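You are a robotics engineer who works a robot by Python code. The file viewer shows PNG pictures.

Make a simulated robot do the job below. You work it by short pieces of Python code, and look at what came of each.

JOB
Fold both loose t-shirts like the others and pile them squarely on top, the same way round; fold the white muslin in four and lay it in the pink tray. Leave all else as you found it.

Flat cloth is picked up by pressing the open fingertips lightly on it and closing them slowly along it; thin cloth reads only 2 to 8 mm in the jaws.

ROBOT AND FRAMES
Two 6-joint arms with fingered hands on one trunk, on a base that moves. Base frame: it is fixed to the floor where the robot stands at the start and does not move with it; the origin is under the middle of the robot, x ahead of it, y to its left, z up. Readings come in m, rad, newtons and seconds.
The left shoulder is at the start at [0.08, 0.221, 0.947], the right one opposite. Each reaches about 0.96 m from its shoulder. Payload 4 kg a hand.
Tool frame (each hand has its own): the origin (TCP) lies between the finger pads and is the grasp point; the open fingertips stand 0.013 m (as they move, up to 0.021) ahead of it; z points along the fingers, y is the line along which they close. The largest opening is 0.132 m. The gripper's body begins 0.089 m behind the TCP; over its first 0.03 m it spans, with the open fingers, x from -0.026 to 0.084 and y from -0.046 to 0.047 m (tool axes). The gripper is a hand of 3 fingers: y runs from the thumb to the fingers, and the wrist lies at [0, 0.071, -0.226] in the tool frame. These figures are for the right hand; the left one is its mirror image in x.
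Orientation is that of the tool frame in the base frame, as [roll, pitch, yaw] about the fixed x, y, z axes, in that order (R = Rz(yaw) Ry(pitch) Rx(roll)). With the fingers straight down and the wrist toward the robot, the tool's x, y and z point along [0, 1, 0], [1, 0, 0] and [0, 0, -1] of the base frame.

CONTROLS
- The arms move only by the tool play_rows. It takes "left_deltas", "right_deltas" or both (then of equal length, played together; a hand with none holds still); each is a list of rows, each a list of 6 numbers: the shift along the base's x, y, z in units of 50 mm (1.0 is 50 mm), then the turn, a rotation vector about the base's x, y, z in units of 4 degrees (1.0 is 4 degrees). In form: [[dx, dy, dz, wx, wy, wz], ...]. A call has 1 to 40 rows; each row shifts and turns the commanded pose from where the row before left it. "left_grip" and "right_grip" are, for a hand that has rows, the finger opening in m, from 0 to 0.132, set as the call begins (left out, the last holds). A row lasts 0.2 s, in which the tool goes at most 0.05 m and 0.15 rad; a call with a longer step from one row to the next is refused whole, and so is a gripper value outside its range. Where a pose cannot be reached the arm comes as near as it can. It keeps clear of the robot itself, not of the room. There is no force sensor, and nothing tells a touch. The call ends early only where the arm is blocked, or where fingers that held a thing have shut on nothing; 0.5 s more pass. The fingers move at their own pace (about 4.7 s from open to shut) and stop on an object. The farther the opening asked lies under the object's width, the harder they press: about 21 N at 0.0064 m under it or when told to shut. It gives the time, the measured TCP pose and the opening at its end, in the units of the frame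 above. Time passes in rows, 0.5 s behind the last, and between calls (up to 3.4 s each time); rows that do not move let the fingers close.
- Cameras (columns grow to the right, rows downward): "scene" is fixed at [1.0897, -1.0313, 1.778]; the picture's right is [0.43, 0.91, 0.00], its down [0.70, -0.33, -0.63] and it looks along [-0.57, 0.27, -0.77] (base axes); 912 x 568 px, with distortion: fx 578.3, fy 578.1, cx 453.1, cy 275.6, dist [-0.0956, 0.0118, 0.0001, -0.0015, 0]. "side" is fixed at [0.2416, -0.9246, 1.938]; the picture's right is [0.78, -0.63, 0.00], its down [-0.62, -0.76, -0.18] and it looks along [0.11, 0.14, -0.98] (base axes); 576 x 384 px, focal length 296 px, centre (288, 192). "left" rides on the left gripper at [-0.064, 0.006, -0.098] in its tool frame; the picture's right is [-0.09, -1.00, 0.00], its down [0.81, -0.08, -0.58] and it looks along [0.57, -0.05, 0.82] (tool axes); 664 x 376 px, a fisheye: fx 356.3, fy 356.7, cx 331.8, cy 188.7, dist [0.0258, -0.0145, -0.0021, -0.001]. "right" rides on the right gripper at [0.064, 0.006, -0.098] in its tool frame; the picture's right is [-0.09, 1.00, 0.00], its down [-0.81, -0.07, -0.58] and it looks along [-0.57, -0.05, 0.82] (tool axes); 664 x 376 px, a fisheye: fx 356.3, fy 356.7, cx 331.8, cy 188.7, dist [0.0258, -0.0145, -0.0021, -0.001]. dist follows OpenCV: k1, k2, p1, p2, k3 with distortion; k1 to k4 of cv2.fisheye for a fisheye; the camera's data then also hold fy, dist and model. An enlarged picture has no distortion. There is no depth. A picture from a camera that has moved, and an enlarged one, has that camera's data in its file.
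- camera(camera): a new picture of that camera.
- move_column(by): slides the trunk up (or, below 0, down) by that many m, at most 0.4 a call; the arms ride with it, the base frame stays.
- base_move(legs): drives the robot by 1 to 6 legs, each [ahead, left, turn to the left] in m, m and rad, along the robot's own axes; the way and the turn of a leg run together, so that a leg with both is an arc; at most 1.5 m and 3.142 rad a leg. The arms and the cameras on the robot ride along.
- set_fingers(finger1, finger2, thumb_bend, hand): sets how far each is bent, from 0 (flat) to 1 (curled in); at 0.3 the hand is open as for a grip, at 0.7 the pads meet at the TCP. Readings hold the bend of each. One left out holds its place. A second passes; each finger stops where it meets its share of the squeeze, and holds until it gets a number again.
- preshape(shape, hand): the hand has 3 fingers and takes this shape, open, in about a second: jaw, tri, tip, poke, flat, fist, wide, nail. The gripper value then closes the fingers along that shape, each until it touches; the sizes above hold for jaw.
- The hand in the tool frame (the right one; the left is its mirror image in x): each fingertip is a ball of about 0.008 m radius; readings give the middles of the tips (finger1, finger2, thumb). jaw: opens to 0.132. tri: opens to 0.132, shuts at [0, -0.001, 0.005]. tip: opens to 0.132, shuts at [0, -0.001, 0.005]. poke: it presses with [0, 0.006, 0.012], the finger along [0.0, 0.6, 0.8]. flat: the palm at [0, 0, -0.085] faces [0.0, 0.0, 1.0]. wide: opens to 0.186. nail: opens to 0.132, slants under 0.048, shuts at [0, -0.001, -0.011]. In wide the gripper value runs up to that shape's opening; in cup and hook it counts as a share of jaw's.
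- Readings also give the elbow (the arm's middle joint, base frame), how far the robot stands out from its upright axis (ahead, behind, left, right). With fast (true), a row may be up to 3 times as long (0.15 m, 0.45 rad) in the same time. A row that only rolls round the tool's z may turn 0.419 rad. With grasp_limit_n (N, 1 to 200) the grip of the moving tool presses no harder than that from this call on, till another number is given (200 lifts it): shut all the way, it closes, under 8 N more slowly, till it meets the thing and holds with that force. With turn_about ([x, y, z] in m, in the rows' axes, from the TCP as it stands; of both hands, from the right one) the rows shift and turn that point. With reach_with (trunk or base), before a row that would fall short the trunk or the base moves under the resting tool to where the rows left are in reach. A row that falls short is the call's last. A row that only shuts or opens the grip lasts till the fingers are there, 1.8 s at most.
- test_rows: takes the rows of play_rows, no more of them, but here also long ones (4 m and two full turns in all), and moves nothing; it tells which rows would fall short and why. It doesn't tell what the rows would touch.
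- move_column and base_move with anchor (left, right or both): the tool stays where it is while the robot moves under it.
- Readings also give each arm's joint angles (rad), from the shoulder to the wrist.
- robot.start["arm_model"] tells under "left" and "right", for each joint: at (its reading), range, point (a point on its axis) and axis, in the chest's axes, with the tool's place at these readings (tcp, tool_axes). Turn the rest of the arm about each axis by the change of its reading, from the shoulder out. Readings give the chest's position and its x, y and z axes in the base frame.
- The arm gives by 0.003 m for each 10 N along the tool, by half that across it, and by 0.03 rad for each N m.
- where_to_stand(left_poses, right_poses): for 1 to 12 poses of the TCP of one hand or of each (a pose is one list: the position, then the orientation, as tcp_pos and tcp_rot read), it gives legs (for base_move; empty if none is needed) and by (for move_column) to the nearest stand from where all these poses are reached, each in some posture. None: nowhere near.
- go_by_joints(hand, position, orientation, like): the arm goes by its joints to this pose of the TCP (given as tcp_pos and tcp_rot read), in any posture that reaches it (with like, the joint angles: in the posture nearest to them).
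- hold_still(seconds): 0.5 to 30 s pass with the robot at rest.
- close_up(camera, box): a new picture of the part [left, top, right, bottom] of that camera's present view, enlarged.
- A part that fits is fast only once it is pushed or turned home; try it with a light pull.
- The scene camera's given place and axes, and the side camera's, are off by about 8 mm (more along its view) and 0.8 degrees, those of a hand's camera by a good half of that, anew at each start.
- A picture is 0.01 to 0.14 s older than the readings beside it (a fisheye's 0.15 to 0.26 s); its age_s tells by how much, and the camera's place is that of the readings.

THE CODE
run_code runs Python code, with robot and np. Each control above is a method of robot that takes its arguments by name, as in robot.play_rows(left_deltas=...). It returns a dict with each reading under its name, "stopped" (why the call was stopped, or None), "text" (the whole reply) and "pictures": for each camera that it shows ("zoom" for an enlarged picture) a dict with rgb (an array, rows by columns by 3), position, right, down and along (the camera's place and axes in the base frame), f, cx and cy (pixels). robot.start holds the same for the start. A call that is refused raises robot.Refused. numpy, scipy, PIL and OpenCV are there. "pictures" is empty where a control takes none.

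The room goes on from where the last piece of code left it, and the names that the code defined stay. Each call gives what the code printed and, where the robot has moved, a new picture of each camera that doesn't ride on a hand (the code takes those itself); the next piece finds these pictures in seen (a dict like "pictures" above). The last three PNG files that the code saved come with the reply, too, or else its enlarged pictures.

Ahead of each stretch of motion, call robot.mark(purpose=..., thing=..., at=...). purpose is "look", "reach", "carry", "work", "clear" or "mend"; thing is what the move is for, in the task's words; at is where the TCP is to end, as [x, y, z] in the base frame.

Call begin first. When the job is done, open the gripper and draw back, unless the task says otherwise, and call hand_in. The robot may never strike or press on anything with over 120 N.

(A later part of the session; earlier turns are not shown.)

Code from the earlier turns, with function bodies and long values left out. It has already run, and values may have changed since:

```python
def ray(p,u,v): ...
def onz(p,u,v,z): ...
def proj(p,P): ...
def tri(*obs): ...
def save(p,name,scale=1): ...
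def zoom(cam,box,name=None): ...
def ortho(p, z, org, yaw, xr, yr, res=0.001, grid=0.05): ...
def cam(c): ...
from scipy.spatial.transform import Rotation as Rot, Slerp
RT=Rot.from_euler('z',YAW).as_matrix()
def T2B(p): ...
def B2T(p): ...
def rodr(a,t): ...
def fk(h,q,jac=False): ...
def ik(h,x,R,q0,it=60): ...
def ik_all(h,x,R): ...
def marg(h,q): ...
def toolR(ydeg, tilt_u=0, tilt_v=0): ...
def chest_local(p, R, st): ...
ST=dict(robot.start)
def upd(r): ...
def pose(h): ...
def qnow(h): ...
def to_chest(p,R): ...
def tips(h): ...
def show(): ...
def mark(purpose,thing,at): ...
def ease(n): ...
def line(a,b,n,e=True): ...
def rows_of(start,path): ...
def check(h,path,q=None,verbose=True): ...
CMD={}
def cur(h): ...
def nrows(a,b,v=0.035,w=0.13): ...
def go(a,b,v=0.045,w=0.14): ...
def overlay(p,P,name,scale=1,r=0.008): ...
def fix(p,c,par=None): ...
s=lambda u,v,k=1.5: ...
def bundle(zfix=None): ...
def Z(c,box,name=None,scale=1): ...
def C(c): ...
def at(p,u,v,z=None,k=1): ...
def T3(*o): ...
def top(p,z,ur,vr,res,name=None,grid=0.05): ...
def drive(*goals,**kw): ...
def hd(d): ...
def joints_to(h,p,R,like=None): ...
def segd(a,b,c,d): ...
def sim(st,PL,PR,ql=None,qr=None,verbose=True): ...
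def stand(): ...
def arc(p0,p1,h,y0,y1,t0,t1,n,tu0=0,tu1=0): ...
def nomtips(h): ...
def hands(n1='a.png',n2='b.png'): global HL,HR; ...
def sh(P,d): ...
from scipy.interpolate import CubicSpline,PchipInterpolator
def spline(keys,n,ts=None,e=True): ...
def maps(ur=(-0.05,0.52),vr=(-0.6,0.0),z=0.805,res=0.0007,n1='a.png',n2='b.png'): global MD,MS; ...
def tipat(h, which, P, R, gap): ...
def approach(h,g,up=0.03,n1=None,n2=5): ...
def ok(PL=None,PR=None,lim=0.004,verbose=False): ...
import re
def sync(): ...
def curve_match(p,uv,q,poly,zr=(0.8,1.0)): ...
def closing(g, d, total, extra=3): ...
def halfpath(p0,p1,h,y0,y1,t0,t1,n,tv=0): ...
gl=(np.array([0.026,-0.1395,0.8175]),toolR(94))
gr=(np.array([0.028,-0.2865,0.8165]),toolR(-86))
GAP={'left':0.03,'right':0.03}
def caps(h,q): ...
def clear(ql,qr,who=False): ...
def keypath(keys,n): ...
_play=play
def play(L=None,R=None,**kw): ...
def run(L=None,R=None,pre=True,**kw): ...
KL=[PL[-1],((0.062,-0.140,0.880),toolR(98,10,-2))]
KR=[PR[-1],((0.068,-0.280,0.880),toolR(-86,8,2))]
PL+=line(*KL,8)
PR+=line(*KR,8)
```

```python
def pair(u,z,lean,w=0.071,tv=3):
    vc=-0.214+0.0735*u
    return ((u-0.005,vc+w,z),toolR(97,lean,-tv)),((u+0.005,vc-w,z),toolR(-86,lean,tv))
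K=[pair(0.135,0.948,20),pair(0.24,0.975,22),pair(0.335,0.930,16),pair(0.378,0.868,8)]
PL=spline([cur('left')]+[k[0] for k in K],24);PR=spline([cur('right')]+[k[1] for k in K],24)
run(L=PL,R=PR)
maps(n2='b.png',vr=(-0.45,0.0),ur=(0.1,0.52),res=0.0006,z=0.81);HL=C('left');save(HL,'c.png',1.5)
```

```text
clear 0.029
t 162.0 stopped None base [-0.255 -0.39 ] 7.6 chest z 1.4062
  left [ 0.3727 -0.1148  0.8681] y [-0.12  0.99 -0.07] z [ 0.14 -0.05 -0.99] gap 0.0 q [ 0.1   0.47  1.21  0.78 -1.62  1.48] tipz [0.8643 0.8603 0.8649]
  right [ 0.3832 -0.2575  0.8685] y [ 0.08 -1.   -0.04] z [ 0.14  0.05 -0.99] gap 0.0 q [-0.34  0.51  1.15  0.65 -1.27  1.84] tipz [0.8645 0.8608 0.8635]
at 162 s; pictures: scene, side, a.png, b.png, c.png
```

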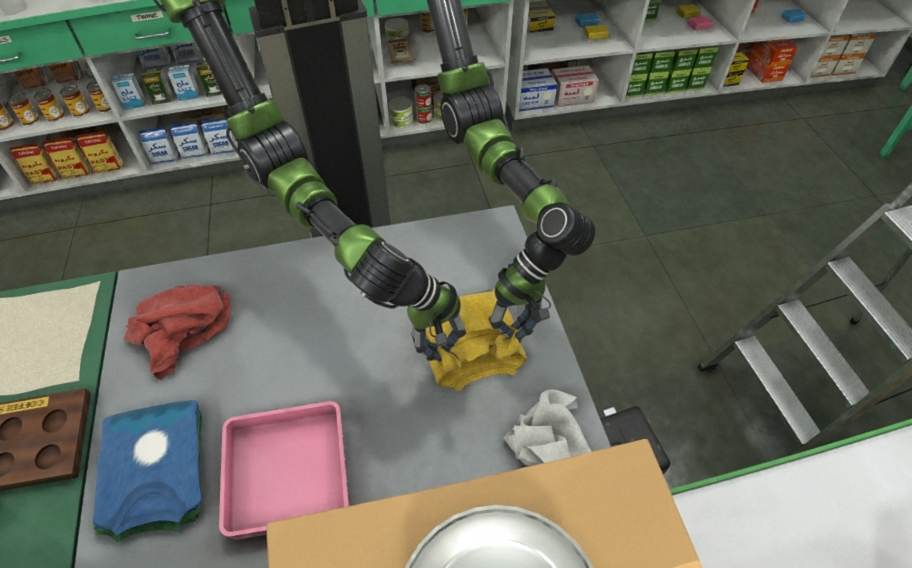

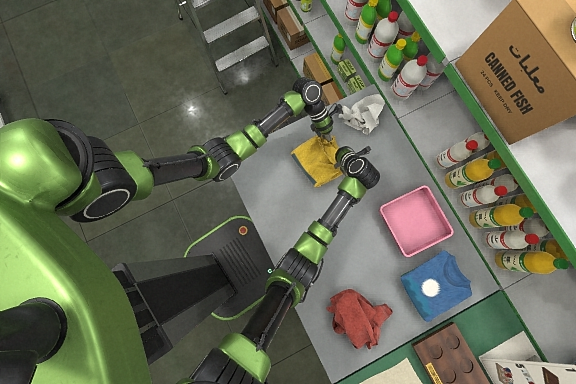

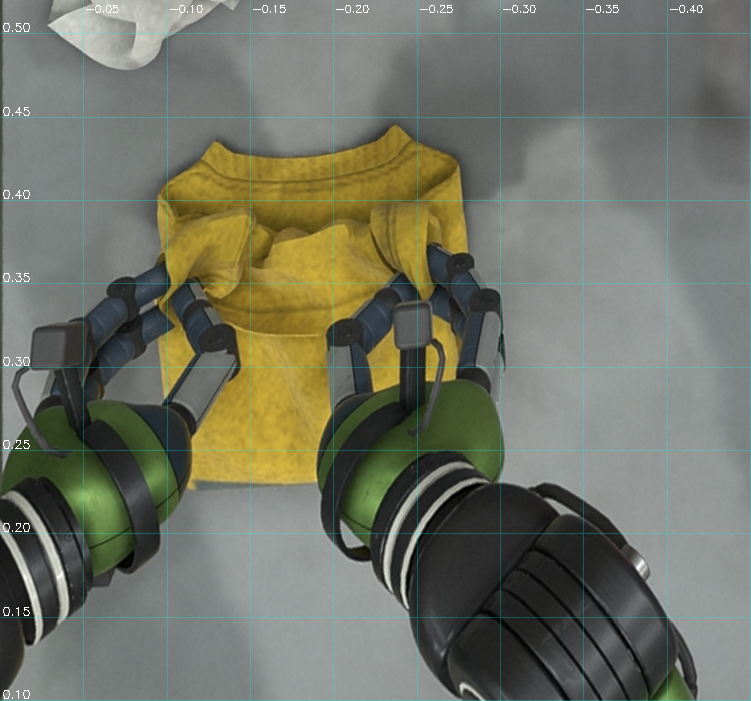

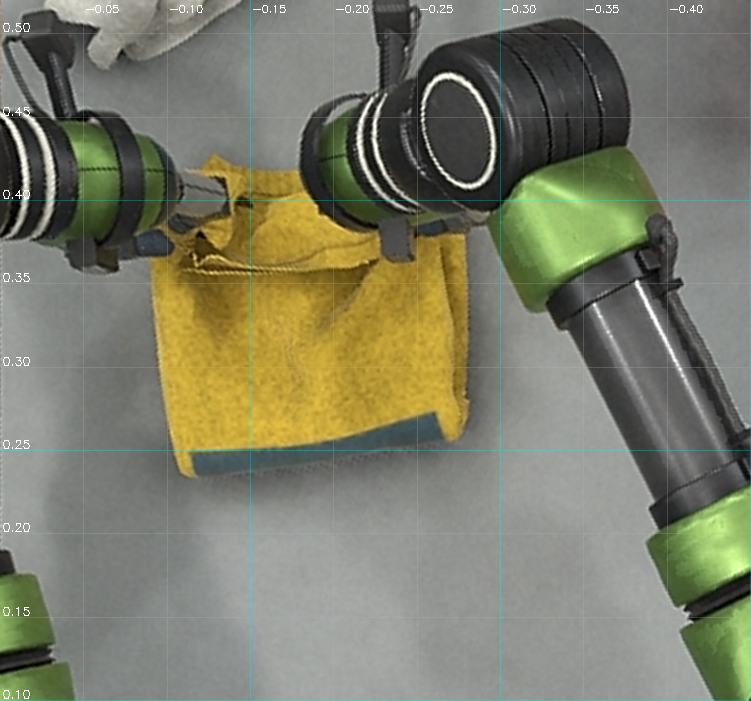

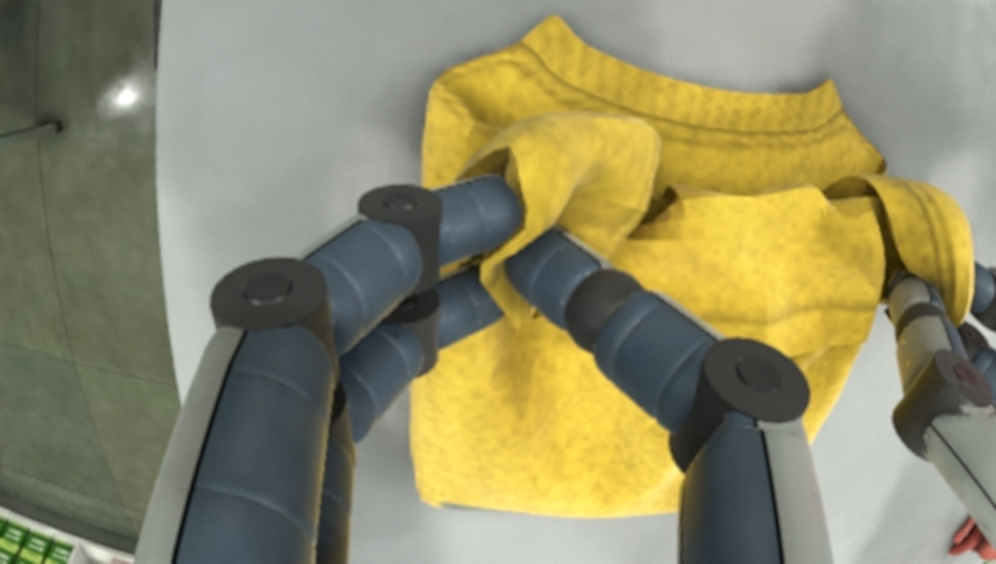

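```python
a1,b1=pair(0.395,0.858,-10)
PL=line(cur('left'),a1,7);PR=line(cur('right'),b1,7)
run(L=PL,R=PR,quiet=True)
mark('clear','yellow t-shirt',(0.39,-0.27,0.92))
GAP.update(left=0.03,right=0.03)
a2,b2=pair(0.398,0.860,-10,0.074);a3,b3=pair(0.41,0.92,5,0.085)
run(L=line(a1,a2,5,False)+line(a2,a3,7),R=line(b1,b2,5,False)+line(b2,b3,7),lg=0.028,rg=0.028)
maps(n2='b.png',vr=(-0.45,0.0),ur=(0.1,0.52),res=0.0006,z=0.815);HL=C('left');save(HL,'c.png',1.5)
```

```text
clear 0.02
t 169.5 stopped None base [-0.255 -0.39 ] 7.6 chest z 1.4065
  left [ 0.4053 -0.0993  0.9208] y [-0.12  0.99 -0.06] z [ 0.08 -0.05 -1.  ] gap 0.028 q [ 0.1   0.63  1.1   0.77 -1.71  1.54] tipz [0.9145 0.9136 0.9179]
  right [ 0.4145 -0.2696  0.9212] y [ 0.07 -1.   -0.05] z [ 0.08  0.05 -1.  ] gap 0.0287 q [-0.29  0.63  1.11  0.67 -1.4   1.89] tipz [0.9172 0.9136 0.919 ]
at 169 s; pictures: scene, side, a.png, b.png, c.png
```

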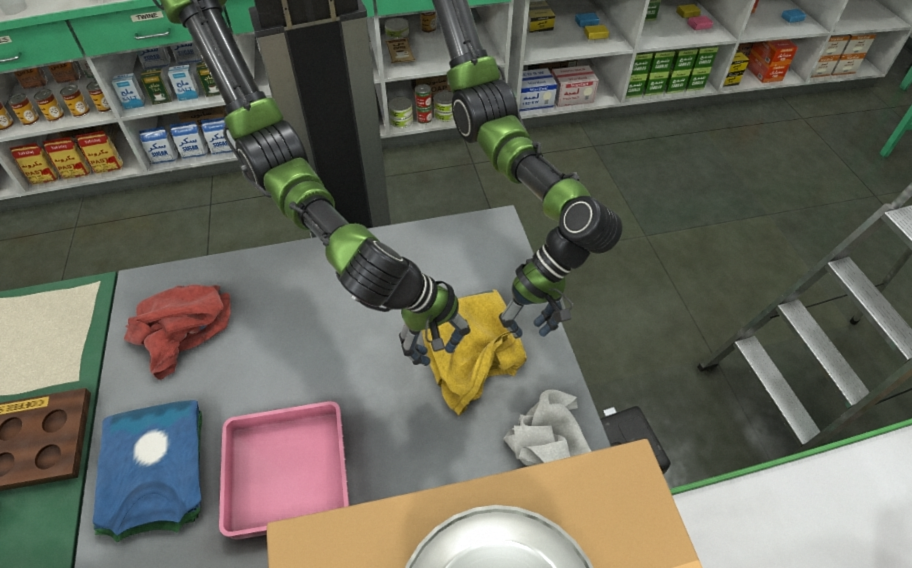

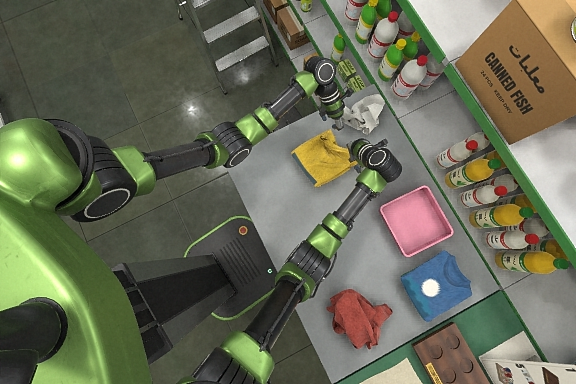

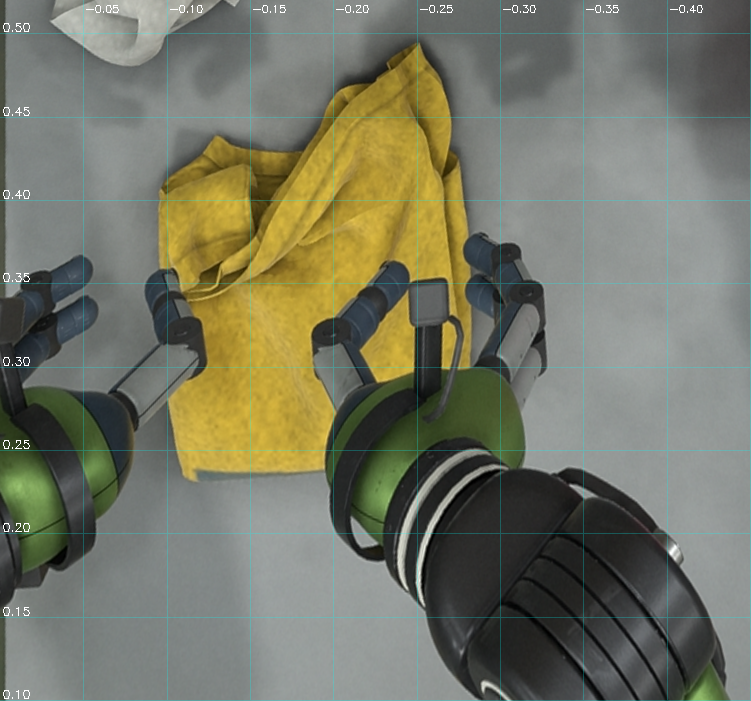

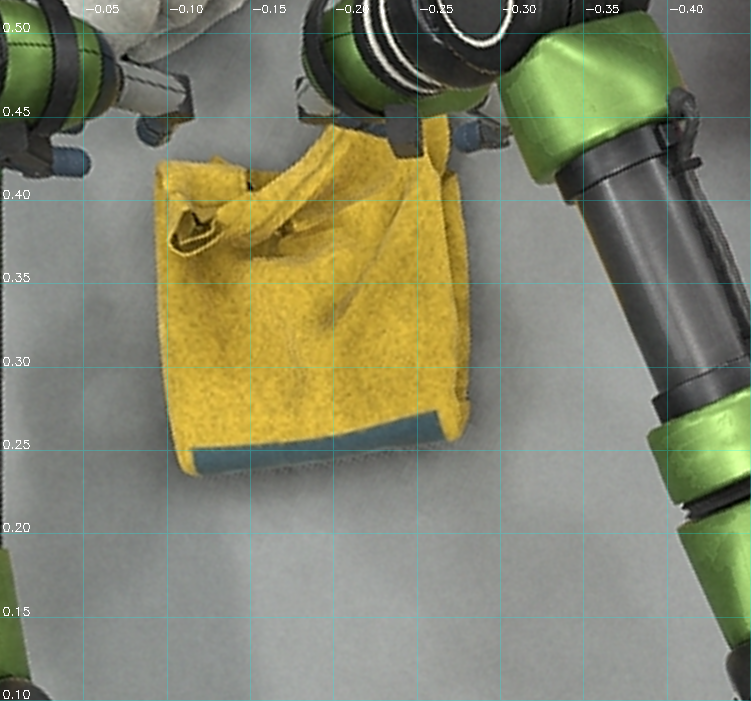

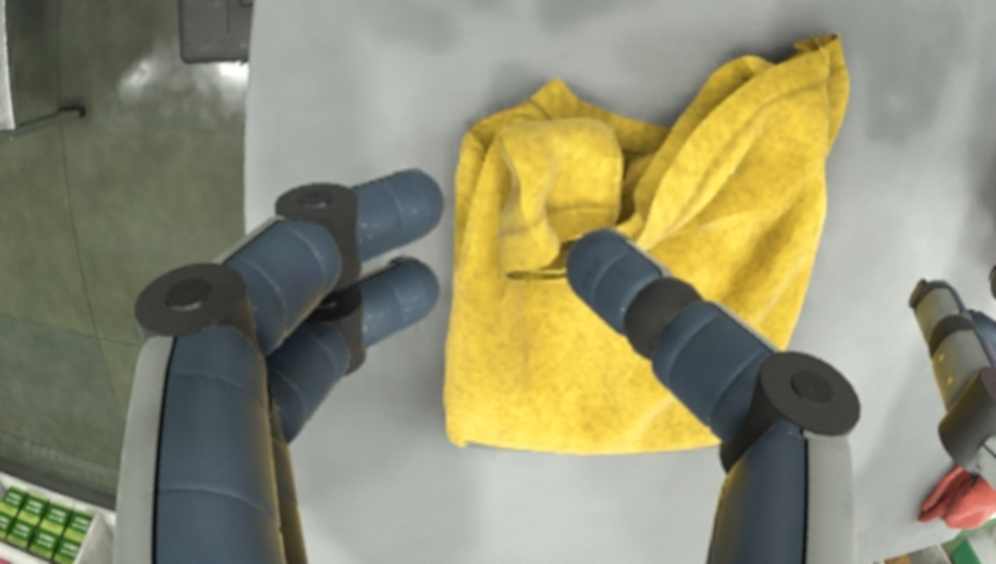

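```python
def spin(c0,a0,a1,shift,n):
    W=np.array(c0)+hd(a0)*0.07;P=[]
    for t in ease(n):
        a=a0+(a1-a0)*t;k=max(0,(t-0.6)/0.4)**2
        P.append((W-hd(a)*0.07+np.array(shift)*k,toolR(a)))
    return P
c0=np.array([0.312,-0.189,0.8215])
for H in(1.45,1.46,1.47):
    st=stand()[:3]+(H,);print(st)
    sim(st,None,[(c0,toolR(-86))]+spin(c0,-86,92,(-0.06,0.03,0),36))
za=Z('scene',[400,270,560,420],'a.png');zd=Z('side',[280,120,376,195],'b.png',1.6);HR=C('right');save(HR,'c.png',1.5)
```

```text
(np.float64(-0.254674844231003), np.float64(-0.3901525005890829), np.float64(7.6309291979795795), 1.45)
  right err 0.013 qmin [-0.61  0.52  0.64 -0.53 -1.97 -0.89] qmax [-0.5   0.65  0.88  0.73 -1.01  1.84] elbow z 1.14
(np.float64(-0.254674844231003), np.float64(-0.3901525005890829), np.float64(7.6309291979795795), 1.46)
  right err 0.000 qmin [-0.61  0.53  0.56 -0.53 -1.95 -0.87] qmax [-0.5   0.68  0.82  0.75 -0.97  1.79] elbow z 1.16
(np.float64(-0.254674844231003), np.float64(-0.3901525005890829), np.float64(7.6309291979795795), 1.47)
  right err 0.000 qmin [-0.61  0.55  0.45 -0.52 -1.89 -0.85] qmax [-0.5   0.72  0.76  0.77 -0.92  1.74] elbow z 1.17
at 169 s; pictures: a.png, b.png, c.png
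```

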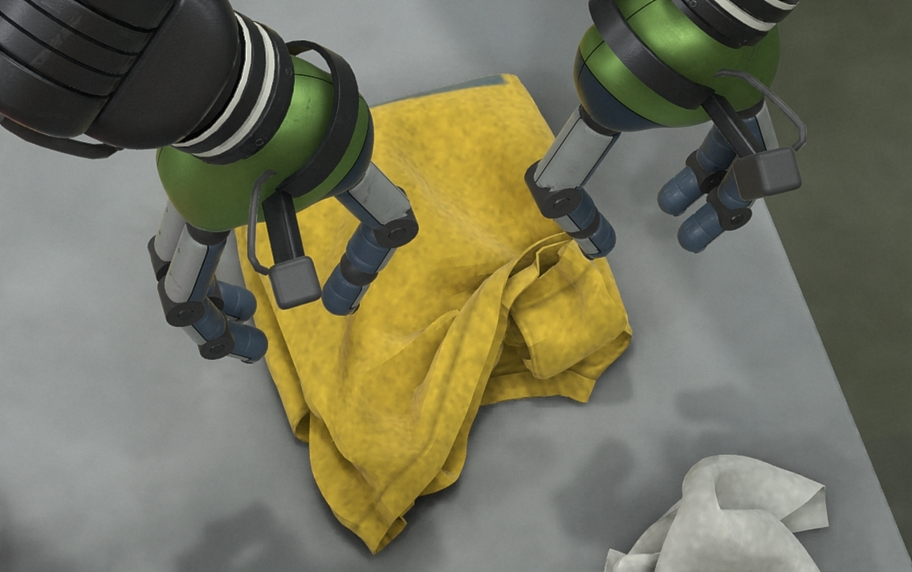

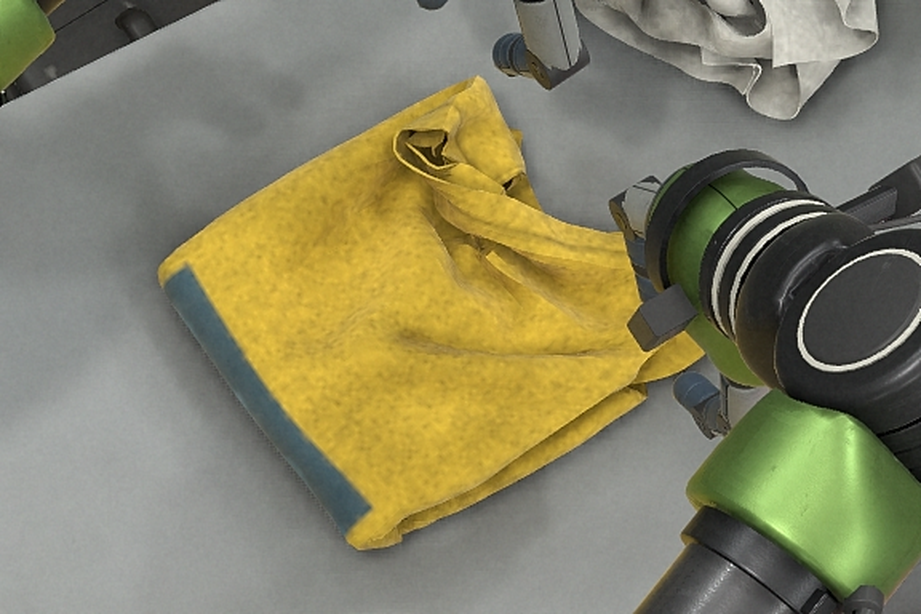

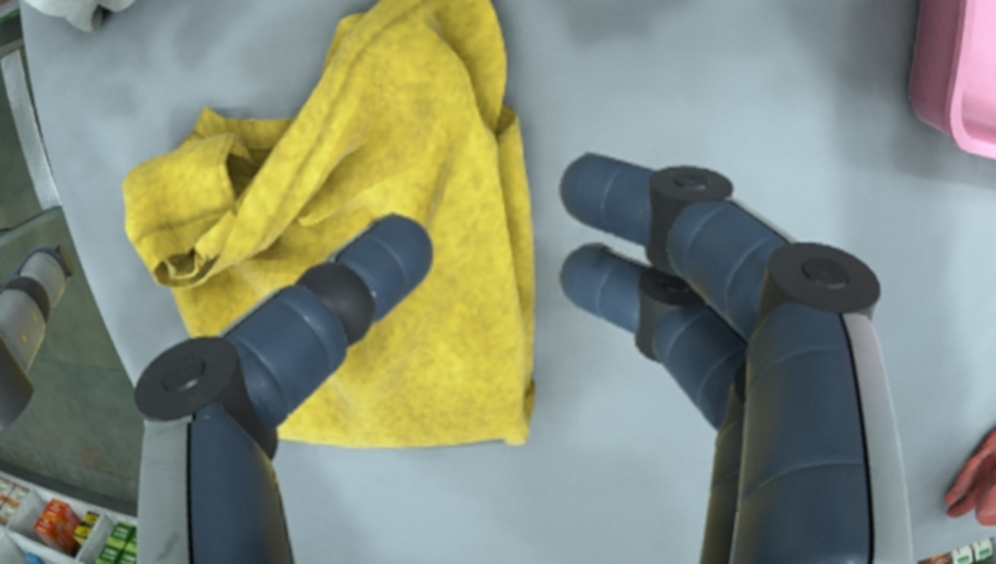

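```python
mark('work','yellow t-shirt, turn the folded packet round',(0.26,-0.30,0.822))
upd(robot.move_column(by=0.06));CMD.clear()
g0=(c0,toolR(-86));GAP['right']=0.104
PR=line(cur('right'),sh(g0,(0,0,0.06)),12)+line(sh(g0,(0,0,0.06)),g0,8)
PL=line(cur('left'),((0.22,0.05,0.97),toolR(115,15)),12)
run(L=PL,R=PR,rg=0.104)
SP=spin(c0,-86,92,(-0.06,0.03,0),40)
run(R=SP[:13])
Z('scene',[380,250,580,420],'a.png');HR=C('right');save(HR,'b.png',1.5)
```

```text
clear 0.025
t 175.2 stopped None base [-0.255 -0.39 ] 7.6 chest z 1.4658
  left [0.2197 0.0502 0.9702] y [-0.41  0.91 -0.11] z [ 0.26 -0.   -0.97] gap 0.028 q [ 0.55  0.16  1.76  0.87 -1.81  1.5 ] tipz [0.965  0.9602 0.9686]
  right [ 0.312  -0.1881  0.8232] y [ 0.07 -1.    0.  ] z [ 0.01 -0.   -1.  ] gap 0.1043 q [-0.5   0.64  0.64  0.71 -0.98  1.81] tipz [0.819  0.8182 0.819 ]
t 178.8 stopped None base [-0.255 -0.39 ] 7.6 chest z 1.4657
  left [0.2198 0.0502 0.9702] y [-0.41  0.91 -0.11] z [ 0.26 -0.   -0.97] gap 0.028 q [ 0.55  0.16  1.76  0.87 -1.81  1.5 ] tipz [0.965  0.9602 0.9686]
  right [ 0.2661 -0.2098  0.8227] y [ 0.73 -0.69 -0.  ] z [ 0.  0. -1.] gap 0.1039 q [-0.5   0.64  0.63  0.69 -1.45  1.23] tipz [0.8182 0.8174 0.8187]
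at 179 s; pictures: scene, side, a.png, b.png
```

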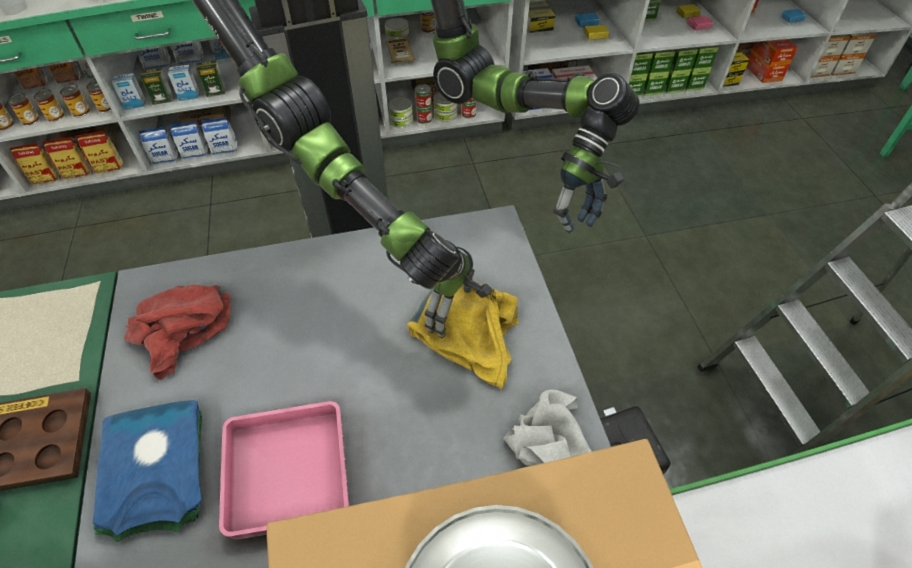

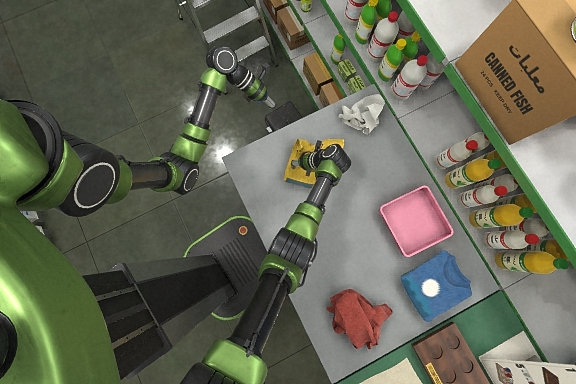

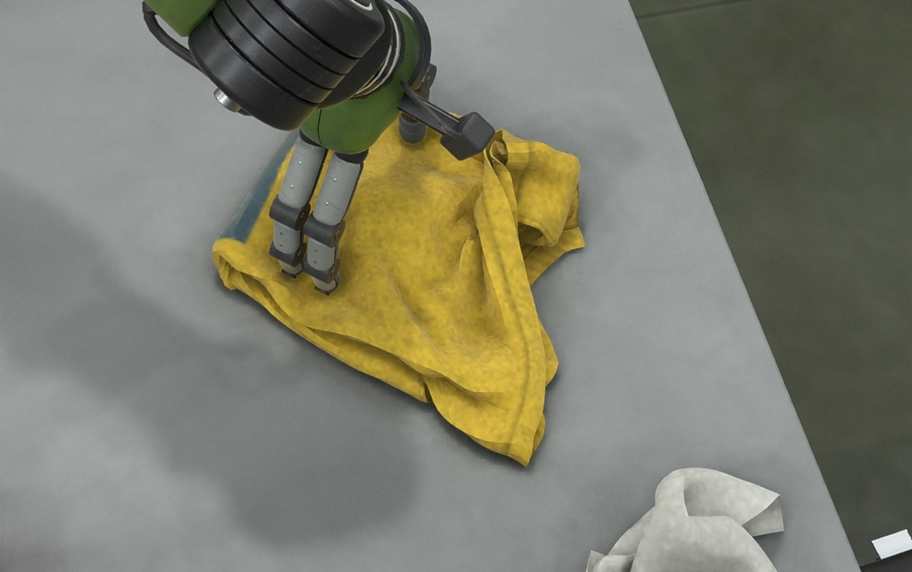

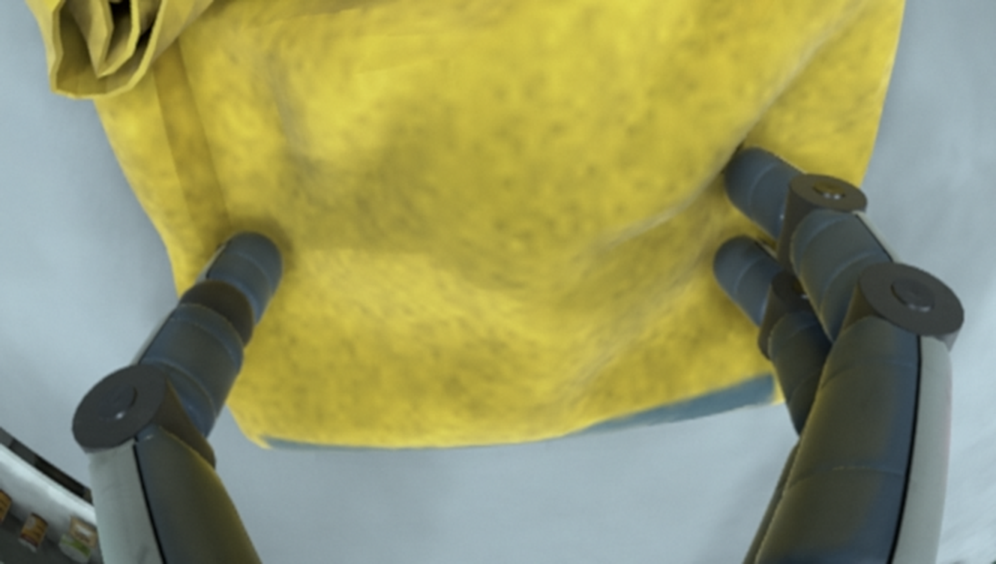

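```python
run(R=SP[13:])
e=cur('right')
HR=C('right');save(HR,'c.png',1.5)
mark('clear','yellow t-shirt',e[0]+[0,-0.03,0.08])
run(R=line(e,(e[0]+[0,0,0.05],toolR(92,5)),5))
maps(n2='b.png',vr=(-0.52,-0.07),ur=(0.02,0.46),res=0.0006,z=0.815)
```

```text
t 184.9 stopped None base [-0.255 -0.39 ] 7.6 chest z 1.4657
  left [0.2197 0.0502 0.9703] y [-0.41  0.91 -0.11] z [ 0.26 -0.   -0.97] gap 0.028 q [ 0.55  0.16  1.76  0.87 -1.81  1.5 ] tipz [0.9651 0.9603 0.9687]
  right [ 0.2588 -0.2986  0.8229] y [-0.03  1.    0.01] z [-0.01  0.01 -1.  ] gap 0.1036 q [-0.61  0.51  0.85 -0.52 -1.82 -0.88] tipz [0.8167 0.8179 0.8186]
t 186.3 stopped None base [-0.255 -0.39 ] 7.6 chest z 1.4657
  left [0.2198 0.0502 0.9702] y [-0.41  0.91 -0.11] z [ 0.26 -0.   -0.97] gap 0.028 q [ 0.55  0.16  1.76  0.87 -1.81  1.5 ] tipz [0.965  0.9602 0.9686]
  right [ 0.2584 -0.2982  0.872 ] y [-0.03  1.   -0.01] z [ 0.08 -0.   -1.  ] gap 0.1046 q [-0.64  0.42  1.13 -0.6  -1.96 -0.92] tipz [0.8642 0.8667 0.8684]
at 186 s; pictures: scene, side, c.png, a.png, b.png
```

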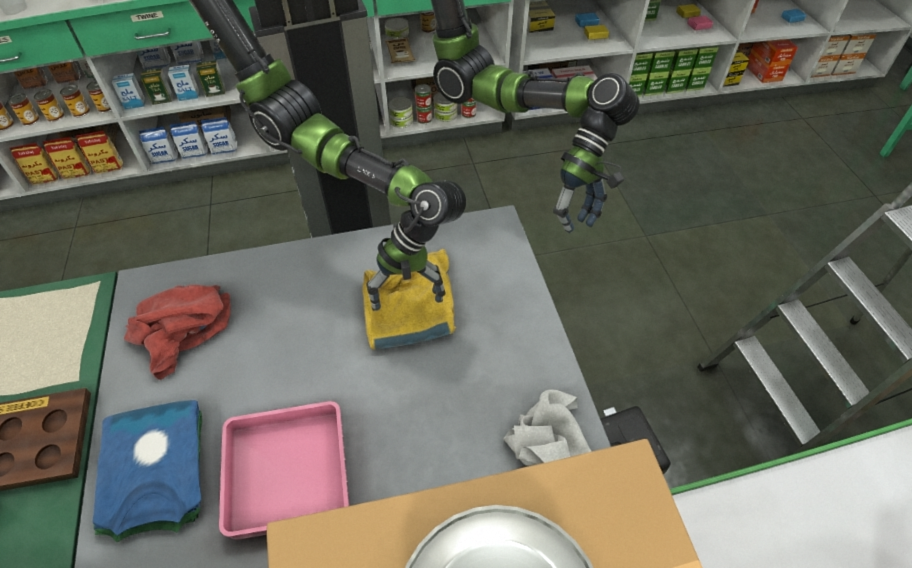

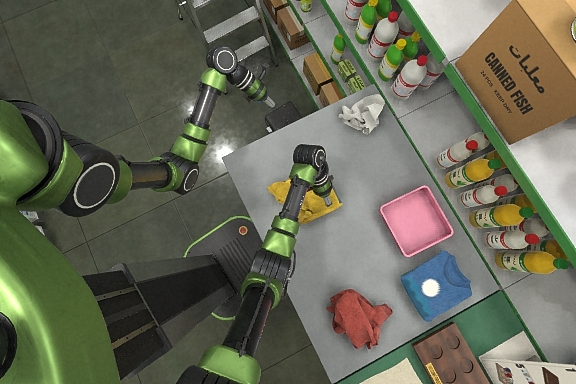

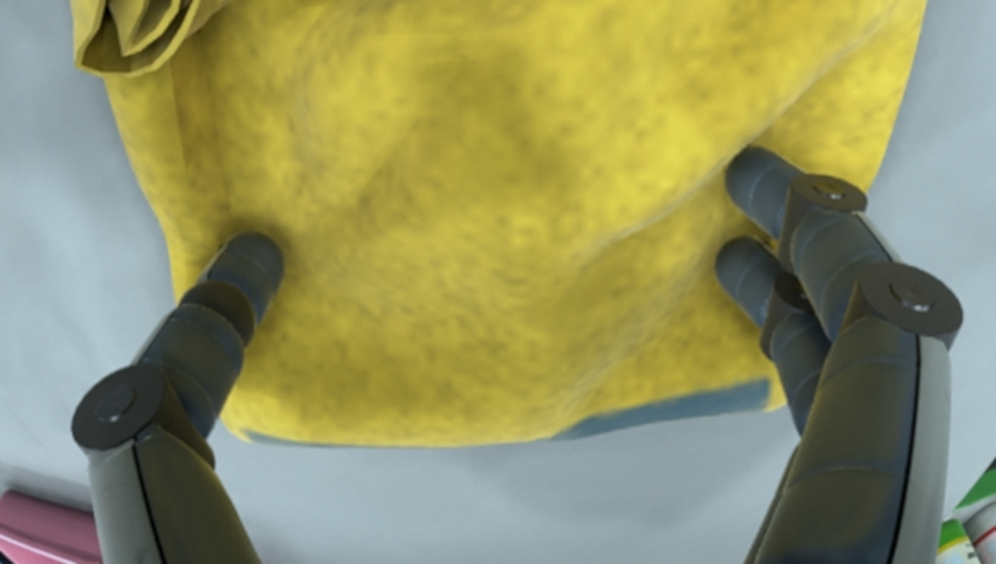

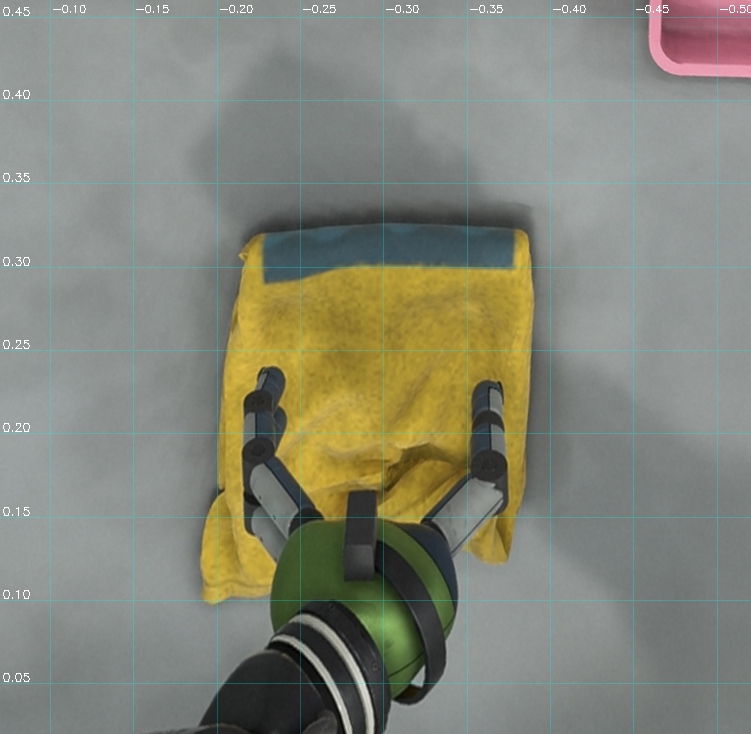

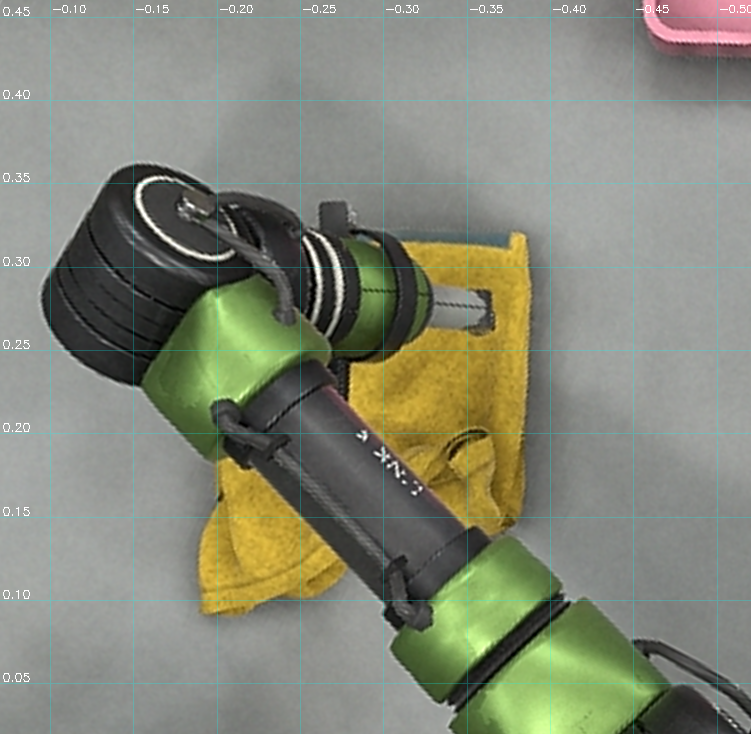

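```python
def duo(c,w,lean,hdg=148,yaw=0,tv=0):
    Q=Rot.from_euler('z',yaw,degrees=True).as_matrix();c=np.array(c,float)
    return (c+Q@[0,w,0],Q@toolR(hdg,lean,-tv)),(c-Q@[0,w,0],Q@toolR(-hdg,lean,tv))
def duopath(keys,n,**kw): return spline([k[0] for k in keys],n,**kw),spline([k[1] for k in keys],n,**kw)
GAP.update(left=0.01,right=0.01)
for H in(1.466,1.42,1.38):
    print(H,'pick');sim((-0.31,-0.30,0,H),*duopath([duo((0.31,-0.30,0.825),0.062,0),duo((0.25,-0.30,0.93),0.062,5),duo((0.20,-0.30,1.10),0.062,15)],16))
    print('lay');sim((-0.31,-0.793,0,H),*duopath([duo((0.20,-0.793,1.10),0.062,15),duo((0.45,-0.793,1.11),0.062,20),duo((0.61,-0.793,1.08),0.062,30),duo((0.50,-0.793,0.97),0.062,35),duo((0.385,-0.793,0.865),0.062,50)],40))
```

```text
1.466 pick
  left err 0.000 qmin [-0.37  0.05  1.15  0.06 -1.4   2.72] qmax [-0.25  0.33  2.26  0.27 -0.82  2.92] elbow z 1.09
  right err 0.000 qmin [-0.36  0.05  1.15  0.06 -1.4   2.71] qmax [-0.25  0.32  2.26  0.27 -0.82  2.92] elbow z 1.09
  clear [0.032 0.032 0.032 0.032 0.032 0.032 0.032 0.032]
lay
  left err 0.013 qmin [-0.36  0.09  0.21  0.07 -1.39 -0.19] qmax [-0.18  1.16  2.23  2.86 -0.09  2.91] elbow z 1.10
  right err 0.011 qmin [-0.36  0.09  0.21  0.07 -1.39 -0.19] qmax [-0.18  1.16  2.23  2.86 -0.09  2.91] elbow z 1.10
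  clear [0.032 0.032 0.032 0.032 0.033 0.032 0.032 0.032]
1.42 pick
  left err 0.000 qmin [-0.37  0.11  1.31  0.06 -1.55  2.76] qmax [-0.25  0.31  2.31  0.24 -0.96  2.93] elbow z 1.05
  right err 0.000 qmin [-0.36  0.11  1.31  0.06 -1.55  2.76] qmax [-0.25  0.31  2.31  0.24 -0.96  2.92] elbow z 1.05
  clear [0.032 0.032 0.032 0.032 0.032 0.032 0.032 0.032]
lay
  left err 0.000 qmin [-0.36  0.14  0.55  0.06 -1.54  0.19] qmax [-0.18  1.06  2.29  2.53 -0.07  2.92] elbow z 1.05
  right err 0.000 qmin [-0.35  0.14  0.55  0.07 -1.54  0.2 ] qmax [-0.18  1.06  2.29  2.52 -0.07  2.92] elbow z 1.06
  clear [0.032 0.032 0.032 0.032 0.032 0.032 0.032 0.032]
1.38 pick
  left err 0.000 qmin [-0.37  0.16  1.43  0.06 -1.68  2.79] qmax [-0.25  0.31  2.35  0.22 -1.07  2.93] elbow z 1.02
  right err 0.000 qmin [-0.36  0.16  1.43  0.06 -1.68  2.79] qmax [-0.25  0.31  2.35  0.23 -1.07  2.93] elbow z 1.02
  clear [0.032 0.032 0.032 0.032 0.032 0.032 0.032 0.032]
lay
  left err 0.000 qmin [-0.36  0.12  0.67  0.07 -1.67  1.81] qmax [-0.18  1.06  2.32  0.91 -0.07  2.93] elbow z 1.01
  right err 0.000 qmin [-0.35  0.12  0.67  0.07 -1.67  1.79] qmax [-0.18  1.05  2.32  0.94 -0.07  2.93] elbow z 1.01
  clear [0.032 0.032 0.032 0.032 0.032 0.032 0.032 0.032]
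at 186 s; pictures: none, as the robot has not moved
```

```python
for H,hg,tv in[(1.40,140,0),(1.40,140,12),(1.40,145,15),(1.36,145,15)]:
    print(H,hg,tv,'pick');sim((-0.31,-0.30,0,H),*duopath([duo((0.31,-0.30,0.825),0.062,0,hg),duo((0.25,-0.30,0.93),0.062,5,hg,0,tv/2),duo((0.22,-0.30,1.10),0.062,15,hg,0,tv)],16))
    print('lay');o=sim((-0.31,-0.793,0,H),*duopath([duo((0.22,-0.793,1.10),0.062,15,hg,0,tv),duo((0.45,-0.793,1.11),0.062,20,hg,0,tv),duo((0.61,-0.793,1.08),0.062,28,hg,0,tv),duo((0.50,-0.793,0.97),0.062,35,hg,0,tv),duo((0.385,-0.793,0.865),0.062,50,hg,0,tv)],40));print(np.abs(np.diff(o['left'],axis=0)).max(0).round(2))
```

```text
1.4 140 0 pick
  left err 0.000 qmin [-0.32  0.15  1.36  0.18 -1.62  2.6 ] qmax [-0.23  0.32  2.27  0.34 -1.06  2.8 ] elbow z 1.04
  right err 0.000 qmin [-0.32  0.15  1.36  0.18 -1.62  2.6 ] qmax [-0.23  0.31  2.27  0.34 -1.06  2.8 ] elbow z 1.04
  clear [0.032 0.032 0.032 0.032 0.032 0.032 0.032 0.032]
lay
  left err 0.000 qmin [-0.31  0.13  0.49  0.19 -1.61  1.27] qmax [-0.16  1.13  2.24  1.34 -0.16  2.79] elbow z 1.03
  right err 0.000 qmin [-0.31  0.13  0.5   0.19 -1.61  1.26] qmax [-0.16  1.12  2.24  1.35 -0.16  2.79] elbow z 1.03
  clear [0.032 0.032 0.032 0.032 0.032 0.032 0.032 0.032]
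[0.01 0.11 0.18 0.14 0.11 0.14]
1.4 140 12 pick
  left err 0.000 qmin [-0.23  0.13  1.36  0.34 -1.52  2.6 ] qmax [-0.2   0.31  2.29  0.42 -1.06  2.84] elbow z 1.03
  right err 0.000 qmin [-0.23  0.13  1.36  0.35 -1.52  2.6 ] qmax [-0.2   0.31  2.29  0.42 -1.06  2.84] elbow z 1.03
  clear [0.033 0.037 0.043 0.047 0.051 0.055 0.058 0.059]
lay
  left err 0.000 qmin [-0.2   0.13  0.48  0.42 -1.51  0.95] qmax [-0.1   1.11  2.26  1.81 -0.35  2.83] elbow z 1.03
  right err 0.000 qmin [-0.19  0.13  0.49  0.42 -1.51  0.95] qmax [-0.1   1.11  2.26  1.81 -0.35  2.83] elbow z 1.03
  clear [0.06  0.06  0.06  0.06  0.061 0.061 0.062 0.062]
[0.01 0.11 0.18 0.09 0.1  0.13]
1.4 145 15 pick
  left err 0.000 qmin [-0.24  0.11  1.37  0.28 -1.47  2.71] qmax [-0.19  0.31  2.29  0.41 -1.03  2.93] elbow z 1.03
  right err 0.000 qmin [-0.24  0.11  1.37  0.28 -1.47  2.71] qmax [-0.18  0.31  2.29  0.41 -1.03  2.93] elbow z 1.03
  clear [0.034 0.038 0.045 0.055 0.06  0.065 0.068 0.07 ]
lay
  left err 0.000 qmin [-0.18  0.13  0.52  0.41 -1.47  0.88] qmax [-0.1   1.09  2.27  1.99 -0.33  2.92] elbow z 1.03
  right err 0.000 qmin [-0.18  0.13  0.52  0.42 -1.46  0.88] qmax [-0.1   1.08  2.27  2.   -0.34  2.92] elbow z 1.03
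  clear [0.071 0.071 0.071 0.072 0.072 0.073 0.073 0.074]
[0.01 0.1  0.18 0.11 0.1  0.13]
1.36 145 15 pick
  left err 0.000 qmin [-0.24  0.17  1.48  0.26 -1.59  2.74] qmax [-0.19  0.31  2.33  0.41 -1.14  2.98] elbow z 1.00
  right err 0.000 qmin [-0.24  0.16  1.48  0.27 -1.59  2.74] qmax [-0.18  0.31  2.33  0.41 -1.14  2.98] elbow z 1.00
  clear [0.034 0.038 0.045 0.055 0.06  0.065 0.068 0.07 ]
lay
  left err 0.000 qmin [-0.18  0.11  0.64  0.41 -1.58  1.25] qmax [-0.1   1.08  2.3   1.64 -0.32  2.97] elbow z 0.99
  right err 0.000 qmin [-0.18  0.11  0.64  0.41 -1.58  1.24] qmax [-0.1   1.08  2.3   1.65 -0.32  2.97] elbow z 0.99
  clear [0.071 0.071 0.071 0.072 0.072 0.073 0.073 0.074]
[0.01 0.1  0.16 0.08 0.09 0.1 ]
at 186 s; pictures: none, as the robot has not moved
```

```python
def carry_over(P,st_new):
    x,R=chest_local(P[0],P[1],st_new);st=stand();Q=Rot.from_euler('z',st[2],degrees=True).as_matrix()
    return (Q@x+[st[0],st[1],st[3]],Q@R)
def hpath(p0,p1,k0,k1,n,bump=0,lift=0):
    # path by (heading, lean, side lean) values, with an extra lean and lift in the middle
    P=[]
    for t in ease(n):
        k=np.array(k0,float)+(np.array(k1,float)-k0)*t;k[1]+=bump*np.sin(np.pi*t)
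        P.append((np.array(p0)+(np.array(p1)-p0)*t+[0,0,lift*np.sin(np.pi*t)],toolR(*k)))
    return P
new=(-0.31,-0.301,0,1.40)
hl,hr=duo((0.305,-0.301,0.885),0.062,0,142)
a=carry_over(hl,new);b=carry_over(hr,new);d=stand()[2]
PR=hpath(cur('right')[0],b[0],(92,5,0),(-142+d,0,0),46,bump=24,lift=0.02)
PL=[cur('left')]*24+line(cur('left'),a,22)
GAP.update(left=0.03,right=0.04)
mark('reach','yellow t-shirt, at the fold',(0.308,-0.363,0.825))
print(ok(PL,PR,verbose=True))
```

```text
left [-0.24  0.12  1.53  0.28 -1.8   1.5 ] [ 0.55  0.32  1.8   0.87 -1.2   2.71]
BAD right 2 46 0.0057 [-0.63  0.42  1.14 -0.57 -1.97 -0.82] [ 0.262 -0.301  0.875]
right [-0.63  0.42  1.13 -0.59 -1.97 -0.89] [-0.63  0.42  1.14 -0.58 -1.96 -0.85]
clear -0.036
False
at 186 s; pictures: none, as the robot has not moved
```

```python
def kpath(keys,n,ts=None):
    # keys: (u,v,z,heading,lean,side lean)
    K=np.array(keys,float);ts=np.linspace(0,1,len(K)) if ts is None else np.array(ts,float)/ts[-1]
    f=PchipInterpolator(ts,K)
    return [(f(t)[:3],toolR(*f(t)[3:])) for t in np.linspace(0,1,n+1)[1:]]
p=cur('right')[0]
PR=kpath([(*p,92,5,0),(0.285,-0.31,0.905,70,24,8),(0.33,-0.36,0.94,0,28,10),(0.345,-0.38,0.955,-80,12,3),(*b[0],-142+d,0,0)],40,[0,6,17,29,40])
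PL=[cur('left')]*20+line(cur('left'),a,20)
print(ok(PL,PR,verbose=True),np.abs(np.array(rows_of(cur('right'),PR))).max(0))
run(L=PL,R=PR,lg=0.032,rg=0.032)
drive(new[:3]);upd(robot.move_column(by=-0.066));show()
hands();maps(n1='c.png',n2=None,vr=(-0.52,-0.07),ur=(0.02,0.46),res=0.0006,z=0.815)
```

```text
left [-0.24  0.12  1.53  0.28 -1.8   1.5 ] [ 0.55  0.32  1.8   0.87 -1.2   2.71]
BAD right 8 40 0.0046 [-0.52  0.28  1.49 -0.34 -1.97 -0.29] [ 0.299 -0.322  0.917]
right [-0.63  0.27  1.21 -0.6  -1.97 -0.86] [-0.55  0.38  1.47 -0.4  -1.92 -0.37]
clear -0.019
False [0.08012549 0.12801542 0.12737729 0.86170148 1.1249791  1.61372601]
BAD right 8 40 0.0046 [-0.52  0.28  1.49 -0.34 -1.97 -0.29] [ 0.299 -0.322  0.917]
clear -0.019
Traceback (most recent call last):
  File "code68", line 11, in <module>
    run(L=PL,R=PR,lg=0.032,rg=0.032)
    ~~~^^^^^^^^^^^^^^^^^^^^^^^^^^^^^
  File "code57", line 11, in run
    assert ok(L,R),'path not fit'
           ~~^^^^^
AssertionError: path not fit
at 186 s; pictures: none, as the robot has not moved
```

```python
def from_chest(x,R):
    Cm=np.array(ST['chest axes']).T
    return B2T(Cm@x+np.array(ST['chest position'])),RT.T@Cm@R
def sol(h,P,near=None):
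    S=[q for q in ik_all(h,*to_chest(*P)) if q[4]<0]
    return max(S,key=lambda q:marg(h,q)) if near is None else min(S,key=lambda q:np.abs(q-near).sum())
def jpath(h,goal,n,lift=0,dq5=0,start=None,q0=None):
    # tool poses along a straight line in joint space, ends matched exactly
    a=start or cur(h);q0=ik(h,*to_chest(*a),qnow(h) if q0 is None else q0)[0];q1=sol(h,goal);P=[]
    for t in ease(n):
        q=q0+(q1-q0)*t;q[4]+=dq5*np.sin(np.pi*t)
        p,R=from_chest(*fk(h,q)[:2]);P.append((p+[0,0,lift*np.sin(np.pi*t)],R))
    P[-1]=(np.array(goal[0],float),goal[1]);return P
def steps(h,P):
    r=np.array(rows_of(cur(h),P));return round(np.linalg.norm(r[:,:3],axis=1).max()*.05,3),round(np.linalg.norm(r[:,3:],axis=1).max()*np.radians(4),3)
PR=jpath('right',b,40)
print(np.round([p for p,R in PR[::4]],3),steps('right',PR))
PL=[cur('left')]*22+line(cur('left'),a,18)
print(ok(PL,PR,verbose=True),steps('left',PL))
```

```text
[[ 0.264 -0.298  0.872]
 [ 0.286 -0.293  0.874]
 [ 0.319 -0.291  0.883]
 [ 0.362 -0.3    0.901]
 [ 0.4   -0.33   0.926]
 [ 0.414 -0.374  0.942]
 [ 0.403 -0.403  0.942]
 [ 0.384 -0.405  0.939]
 [ 0.371 -0.392  0.941]
 [ 0.365 -0.378  0.946]] (np.float64(0.014), np.float64(0.17))
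left [-0.24  0.12  1.53  0.28 -1.8   1.5 ] [ 0.55  0.32  1.8   0.87 -1.2   2.71]
right [-0.63  0.31  1.13 -0.59 -1.94 -0.88] [-0.23  0.42  1.53  0.29 -1.21  2.69]
clear 0.032
True (np.float64(0.029), np.float64(0.058))
at 186 s; pictures: none, as the robot has not moved
```

```python
def ease(n,r=0.22):
    t=(np.arange(n)+.5)/n;v=np.minimum(1,np.minimum(t,1-t)/r+0.08);return np.cumsum(v)/v.sum()
def nrows(a,b,v=0.04,w=0.135):
    d=np.linalg.norm(np.array(b[0])-np.array(a[0]));an=np.linalg.norm(Rot.from_matrix(b[1]@a[1].T).as_rotvec())
    return max(3,int(np.ceil(1.3*max(d/v,an/w))))
PR=jpath('right',b,40,lift=0.012);PL=[cur('left')]*22+line(cur('left'),a,18);print(steps('right',PR))
run(L=PL,R=PR,lg=0.032,rg=0.032)
drive(new[:3]);upd(robot.move_column(by=-0.066));show()
hands();maps(n1='c.png',n2=None,vr=(-0.52,-0.07),ur=(0.02,0.46),res=0.0006,z=0.815)
```

```text
(np.float64(0.014), np.float64(0.133))
t 194.8 stopped None base [-0.255 -0.39 ] 7.6 chest z 1.4657
  left [ 0.3469 -0.2475  0.9514] y [-0.86  0.5   0.  ] z [ 0.  0. -1.] gap 0.0318 q [-0.24  0.31  1.54  0.28 -1.21  2.71] tipz [0.9468 0.9468 0.9481]
  right [ 0.363  -0.3701  0.9515] y [-0.7  -0.72  0.  ] z [ 0.   -0.01 -1.  ] gap 0.0322 q [-0.24  0.31  1.55  0.28 -1.22  2.7 ] tipz [0.9465 0.9466 0.947 ]
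t 196.8 stopped None base [-0.309 -0.301] 0.1 chest z 1.4657
  left [ 0.3076 -0.2411  0.9512] y [-0.79  0.62  0.  ] z [-0.    0.01 -1.  ] gap 0.0318 q [-0.24  0.31  1.54  0.28 -1.21  2.71] tipz [0.9466 0.9466 0.9478]
  right [ 0.3071 -0.3643  0.9507] y [-0.79 -0.62  0.  ] z [-0. -0. -1.] gap 0.0322 q [-0.24  0.31  1.54  0.28 -1.22  2.7 ] tipz [0.9456 0.9458 0.9462]
t 198.2 stopped None base [-0.309 -0.301] 0.1 chest z 1.4004
  left [ 0.3068 -0.2397  0.8867] y [-0.79  0.62  0.  ] z [ 0.  0. -1.] gap 0.0318 q [-0.24  0.31  1.54  0.28 -1.21  2.71] tipz [0.8821 0.8821 0.8834]
  right [ 0.3062 -0.3638  0.886 ] y [-0.79 -0.62  0.  ] z [ 0.   -0.01 -1.  ] gap 0.0322 q [-0.24  0.31  1.54  0.28 -1.22  2.7 ] tipz [0.8809 0.8811 0.8815]
at 198 s; pictures: scene, side, a.png, b.png, c.png
```

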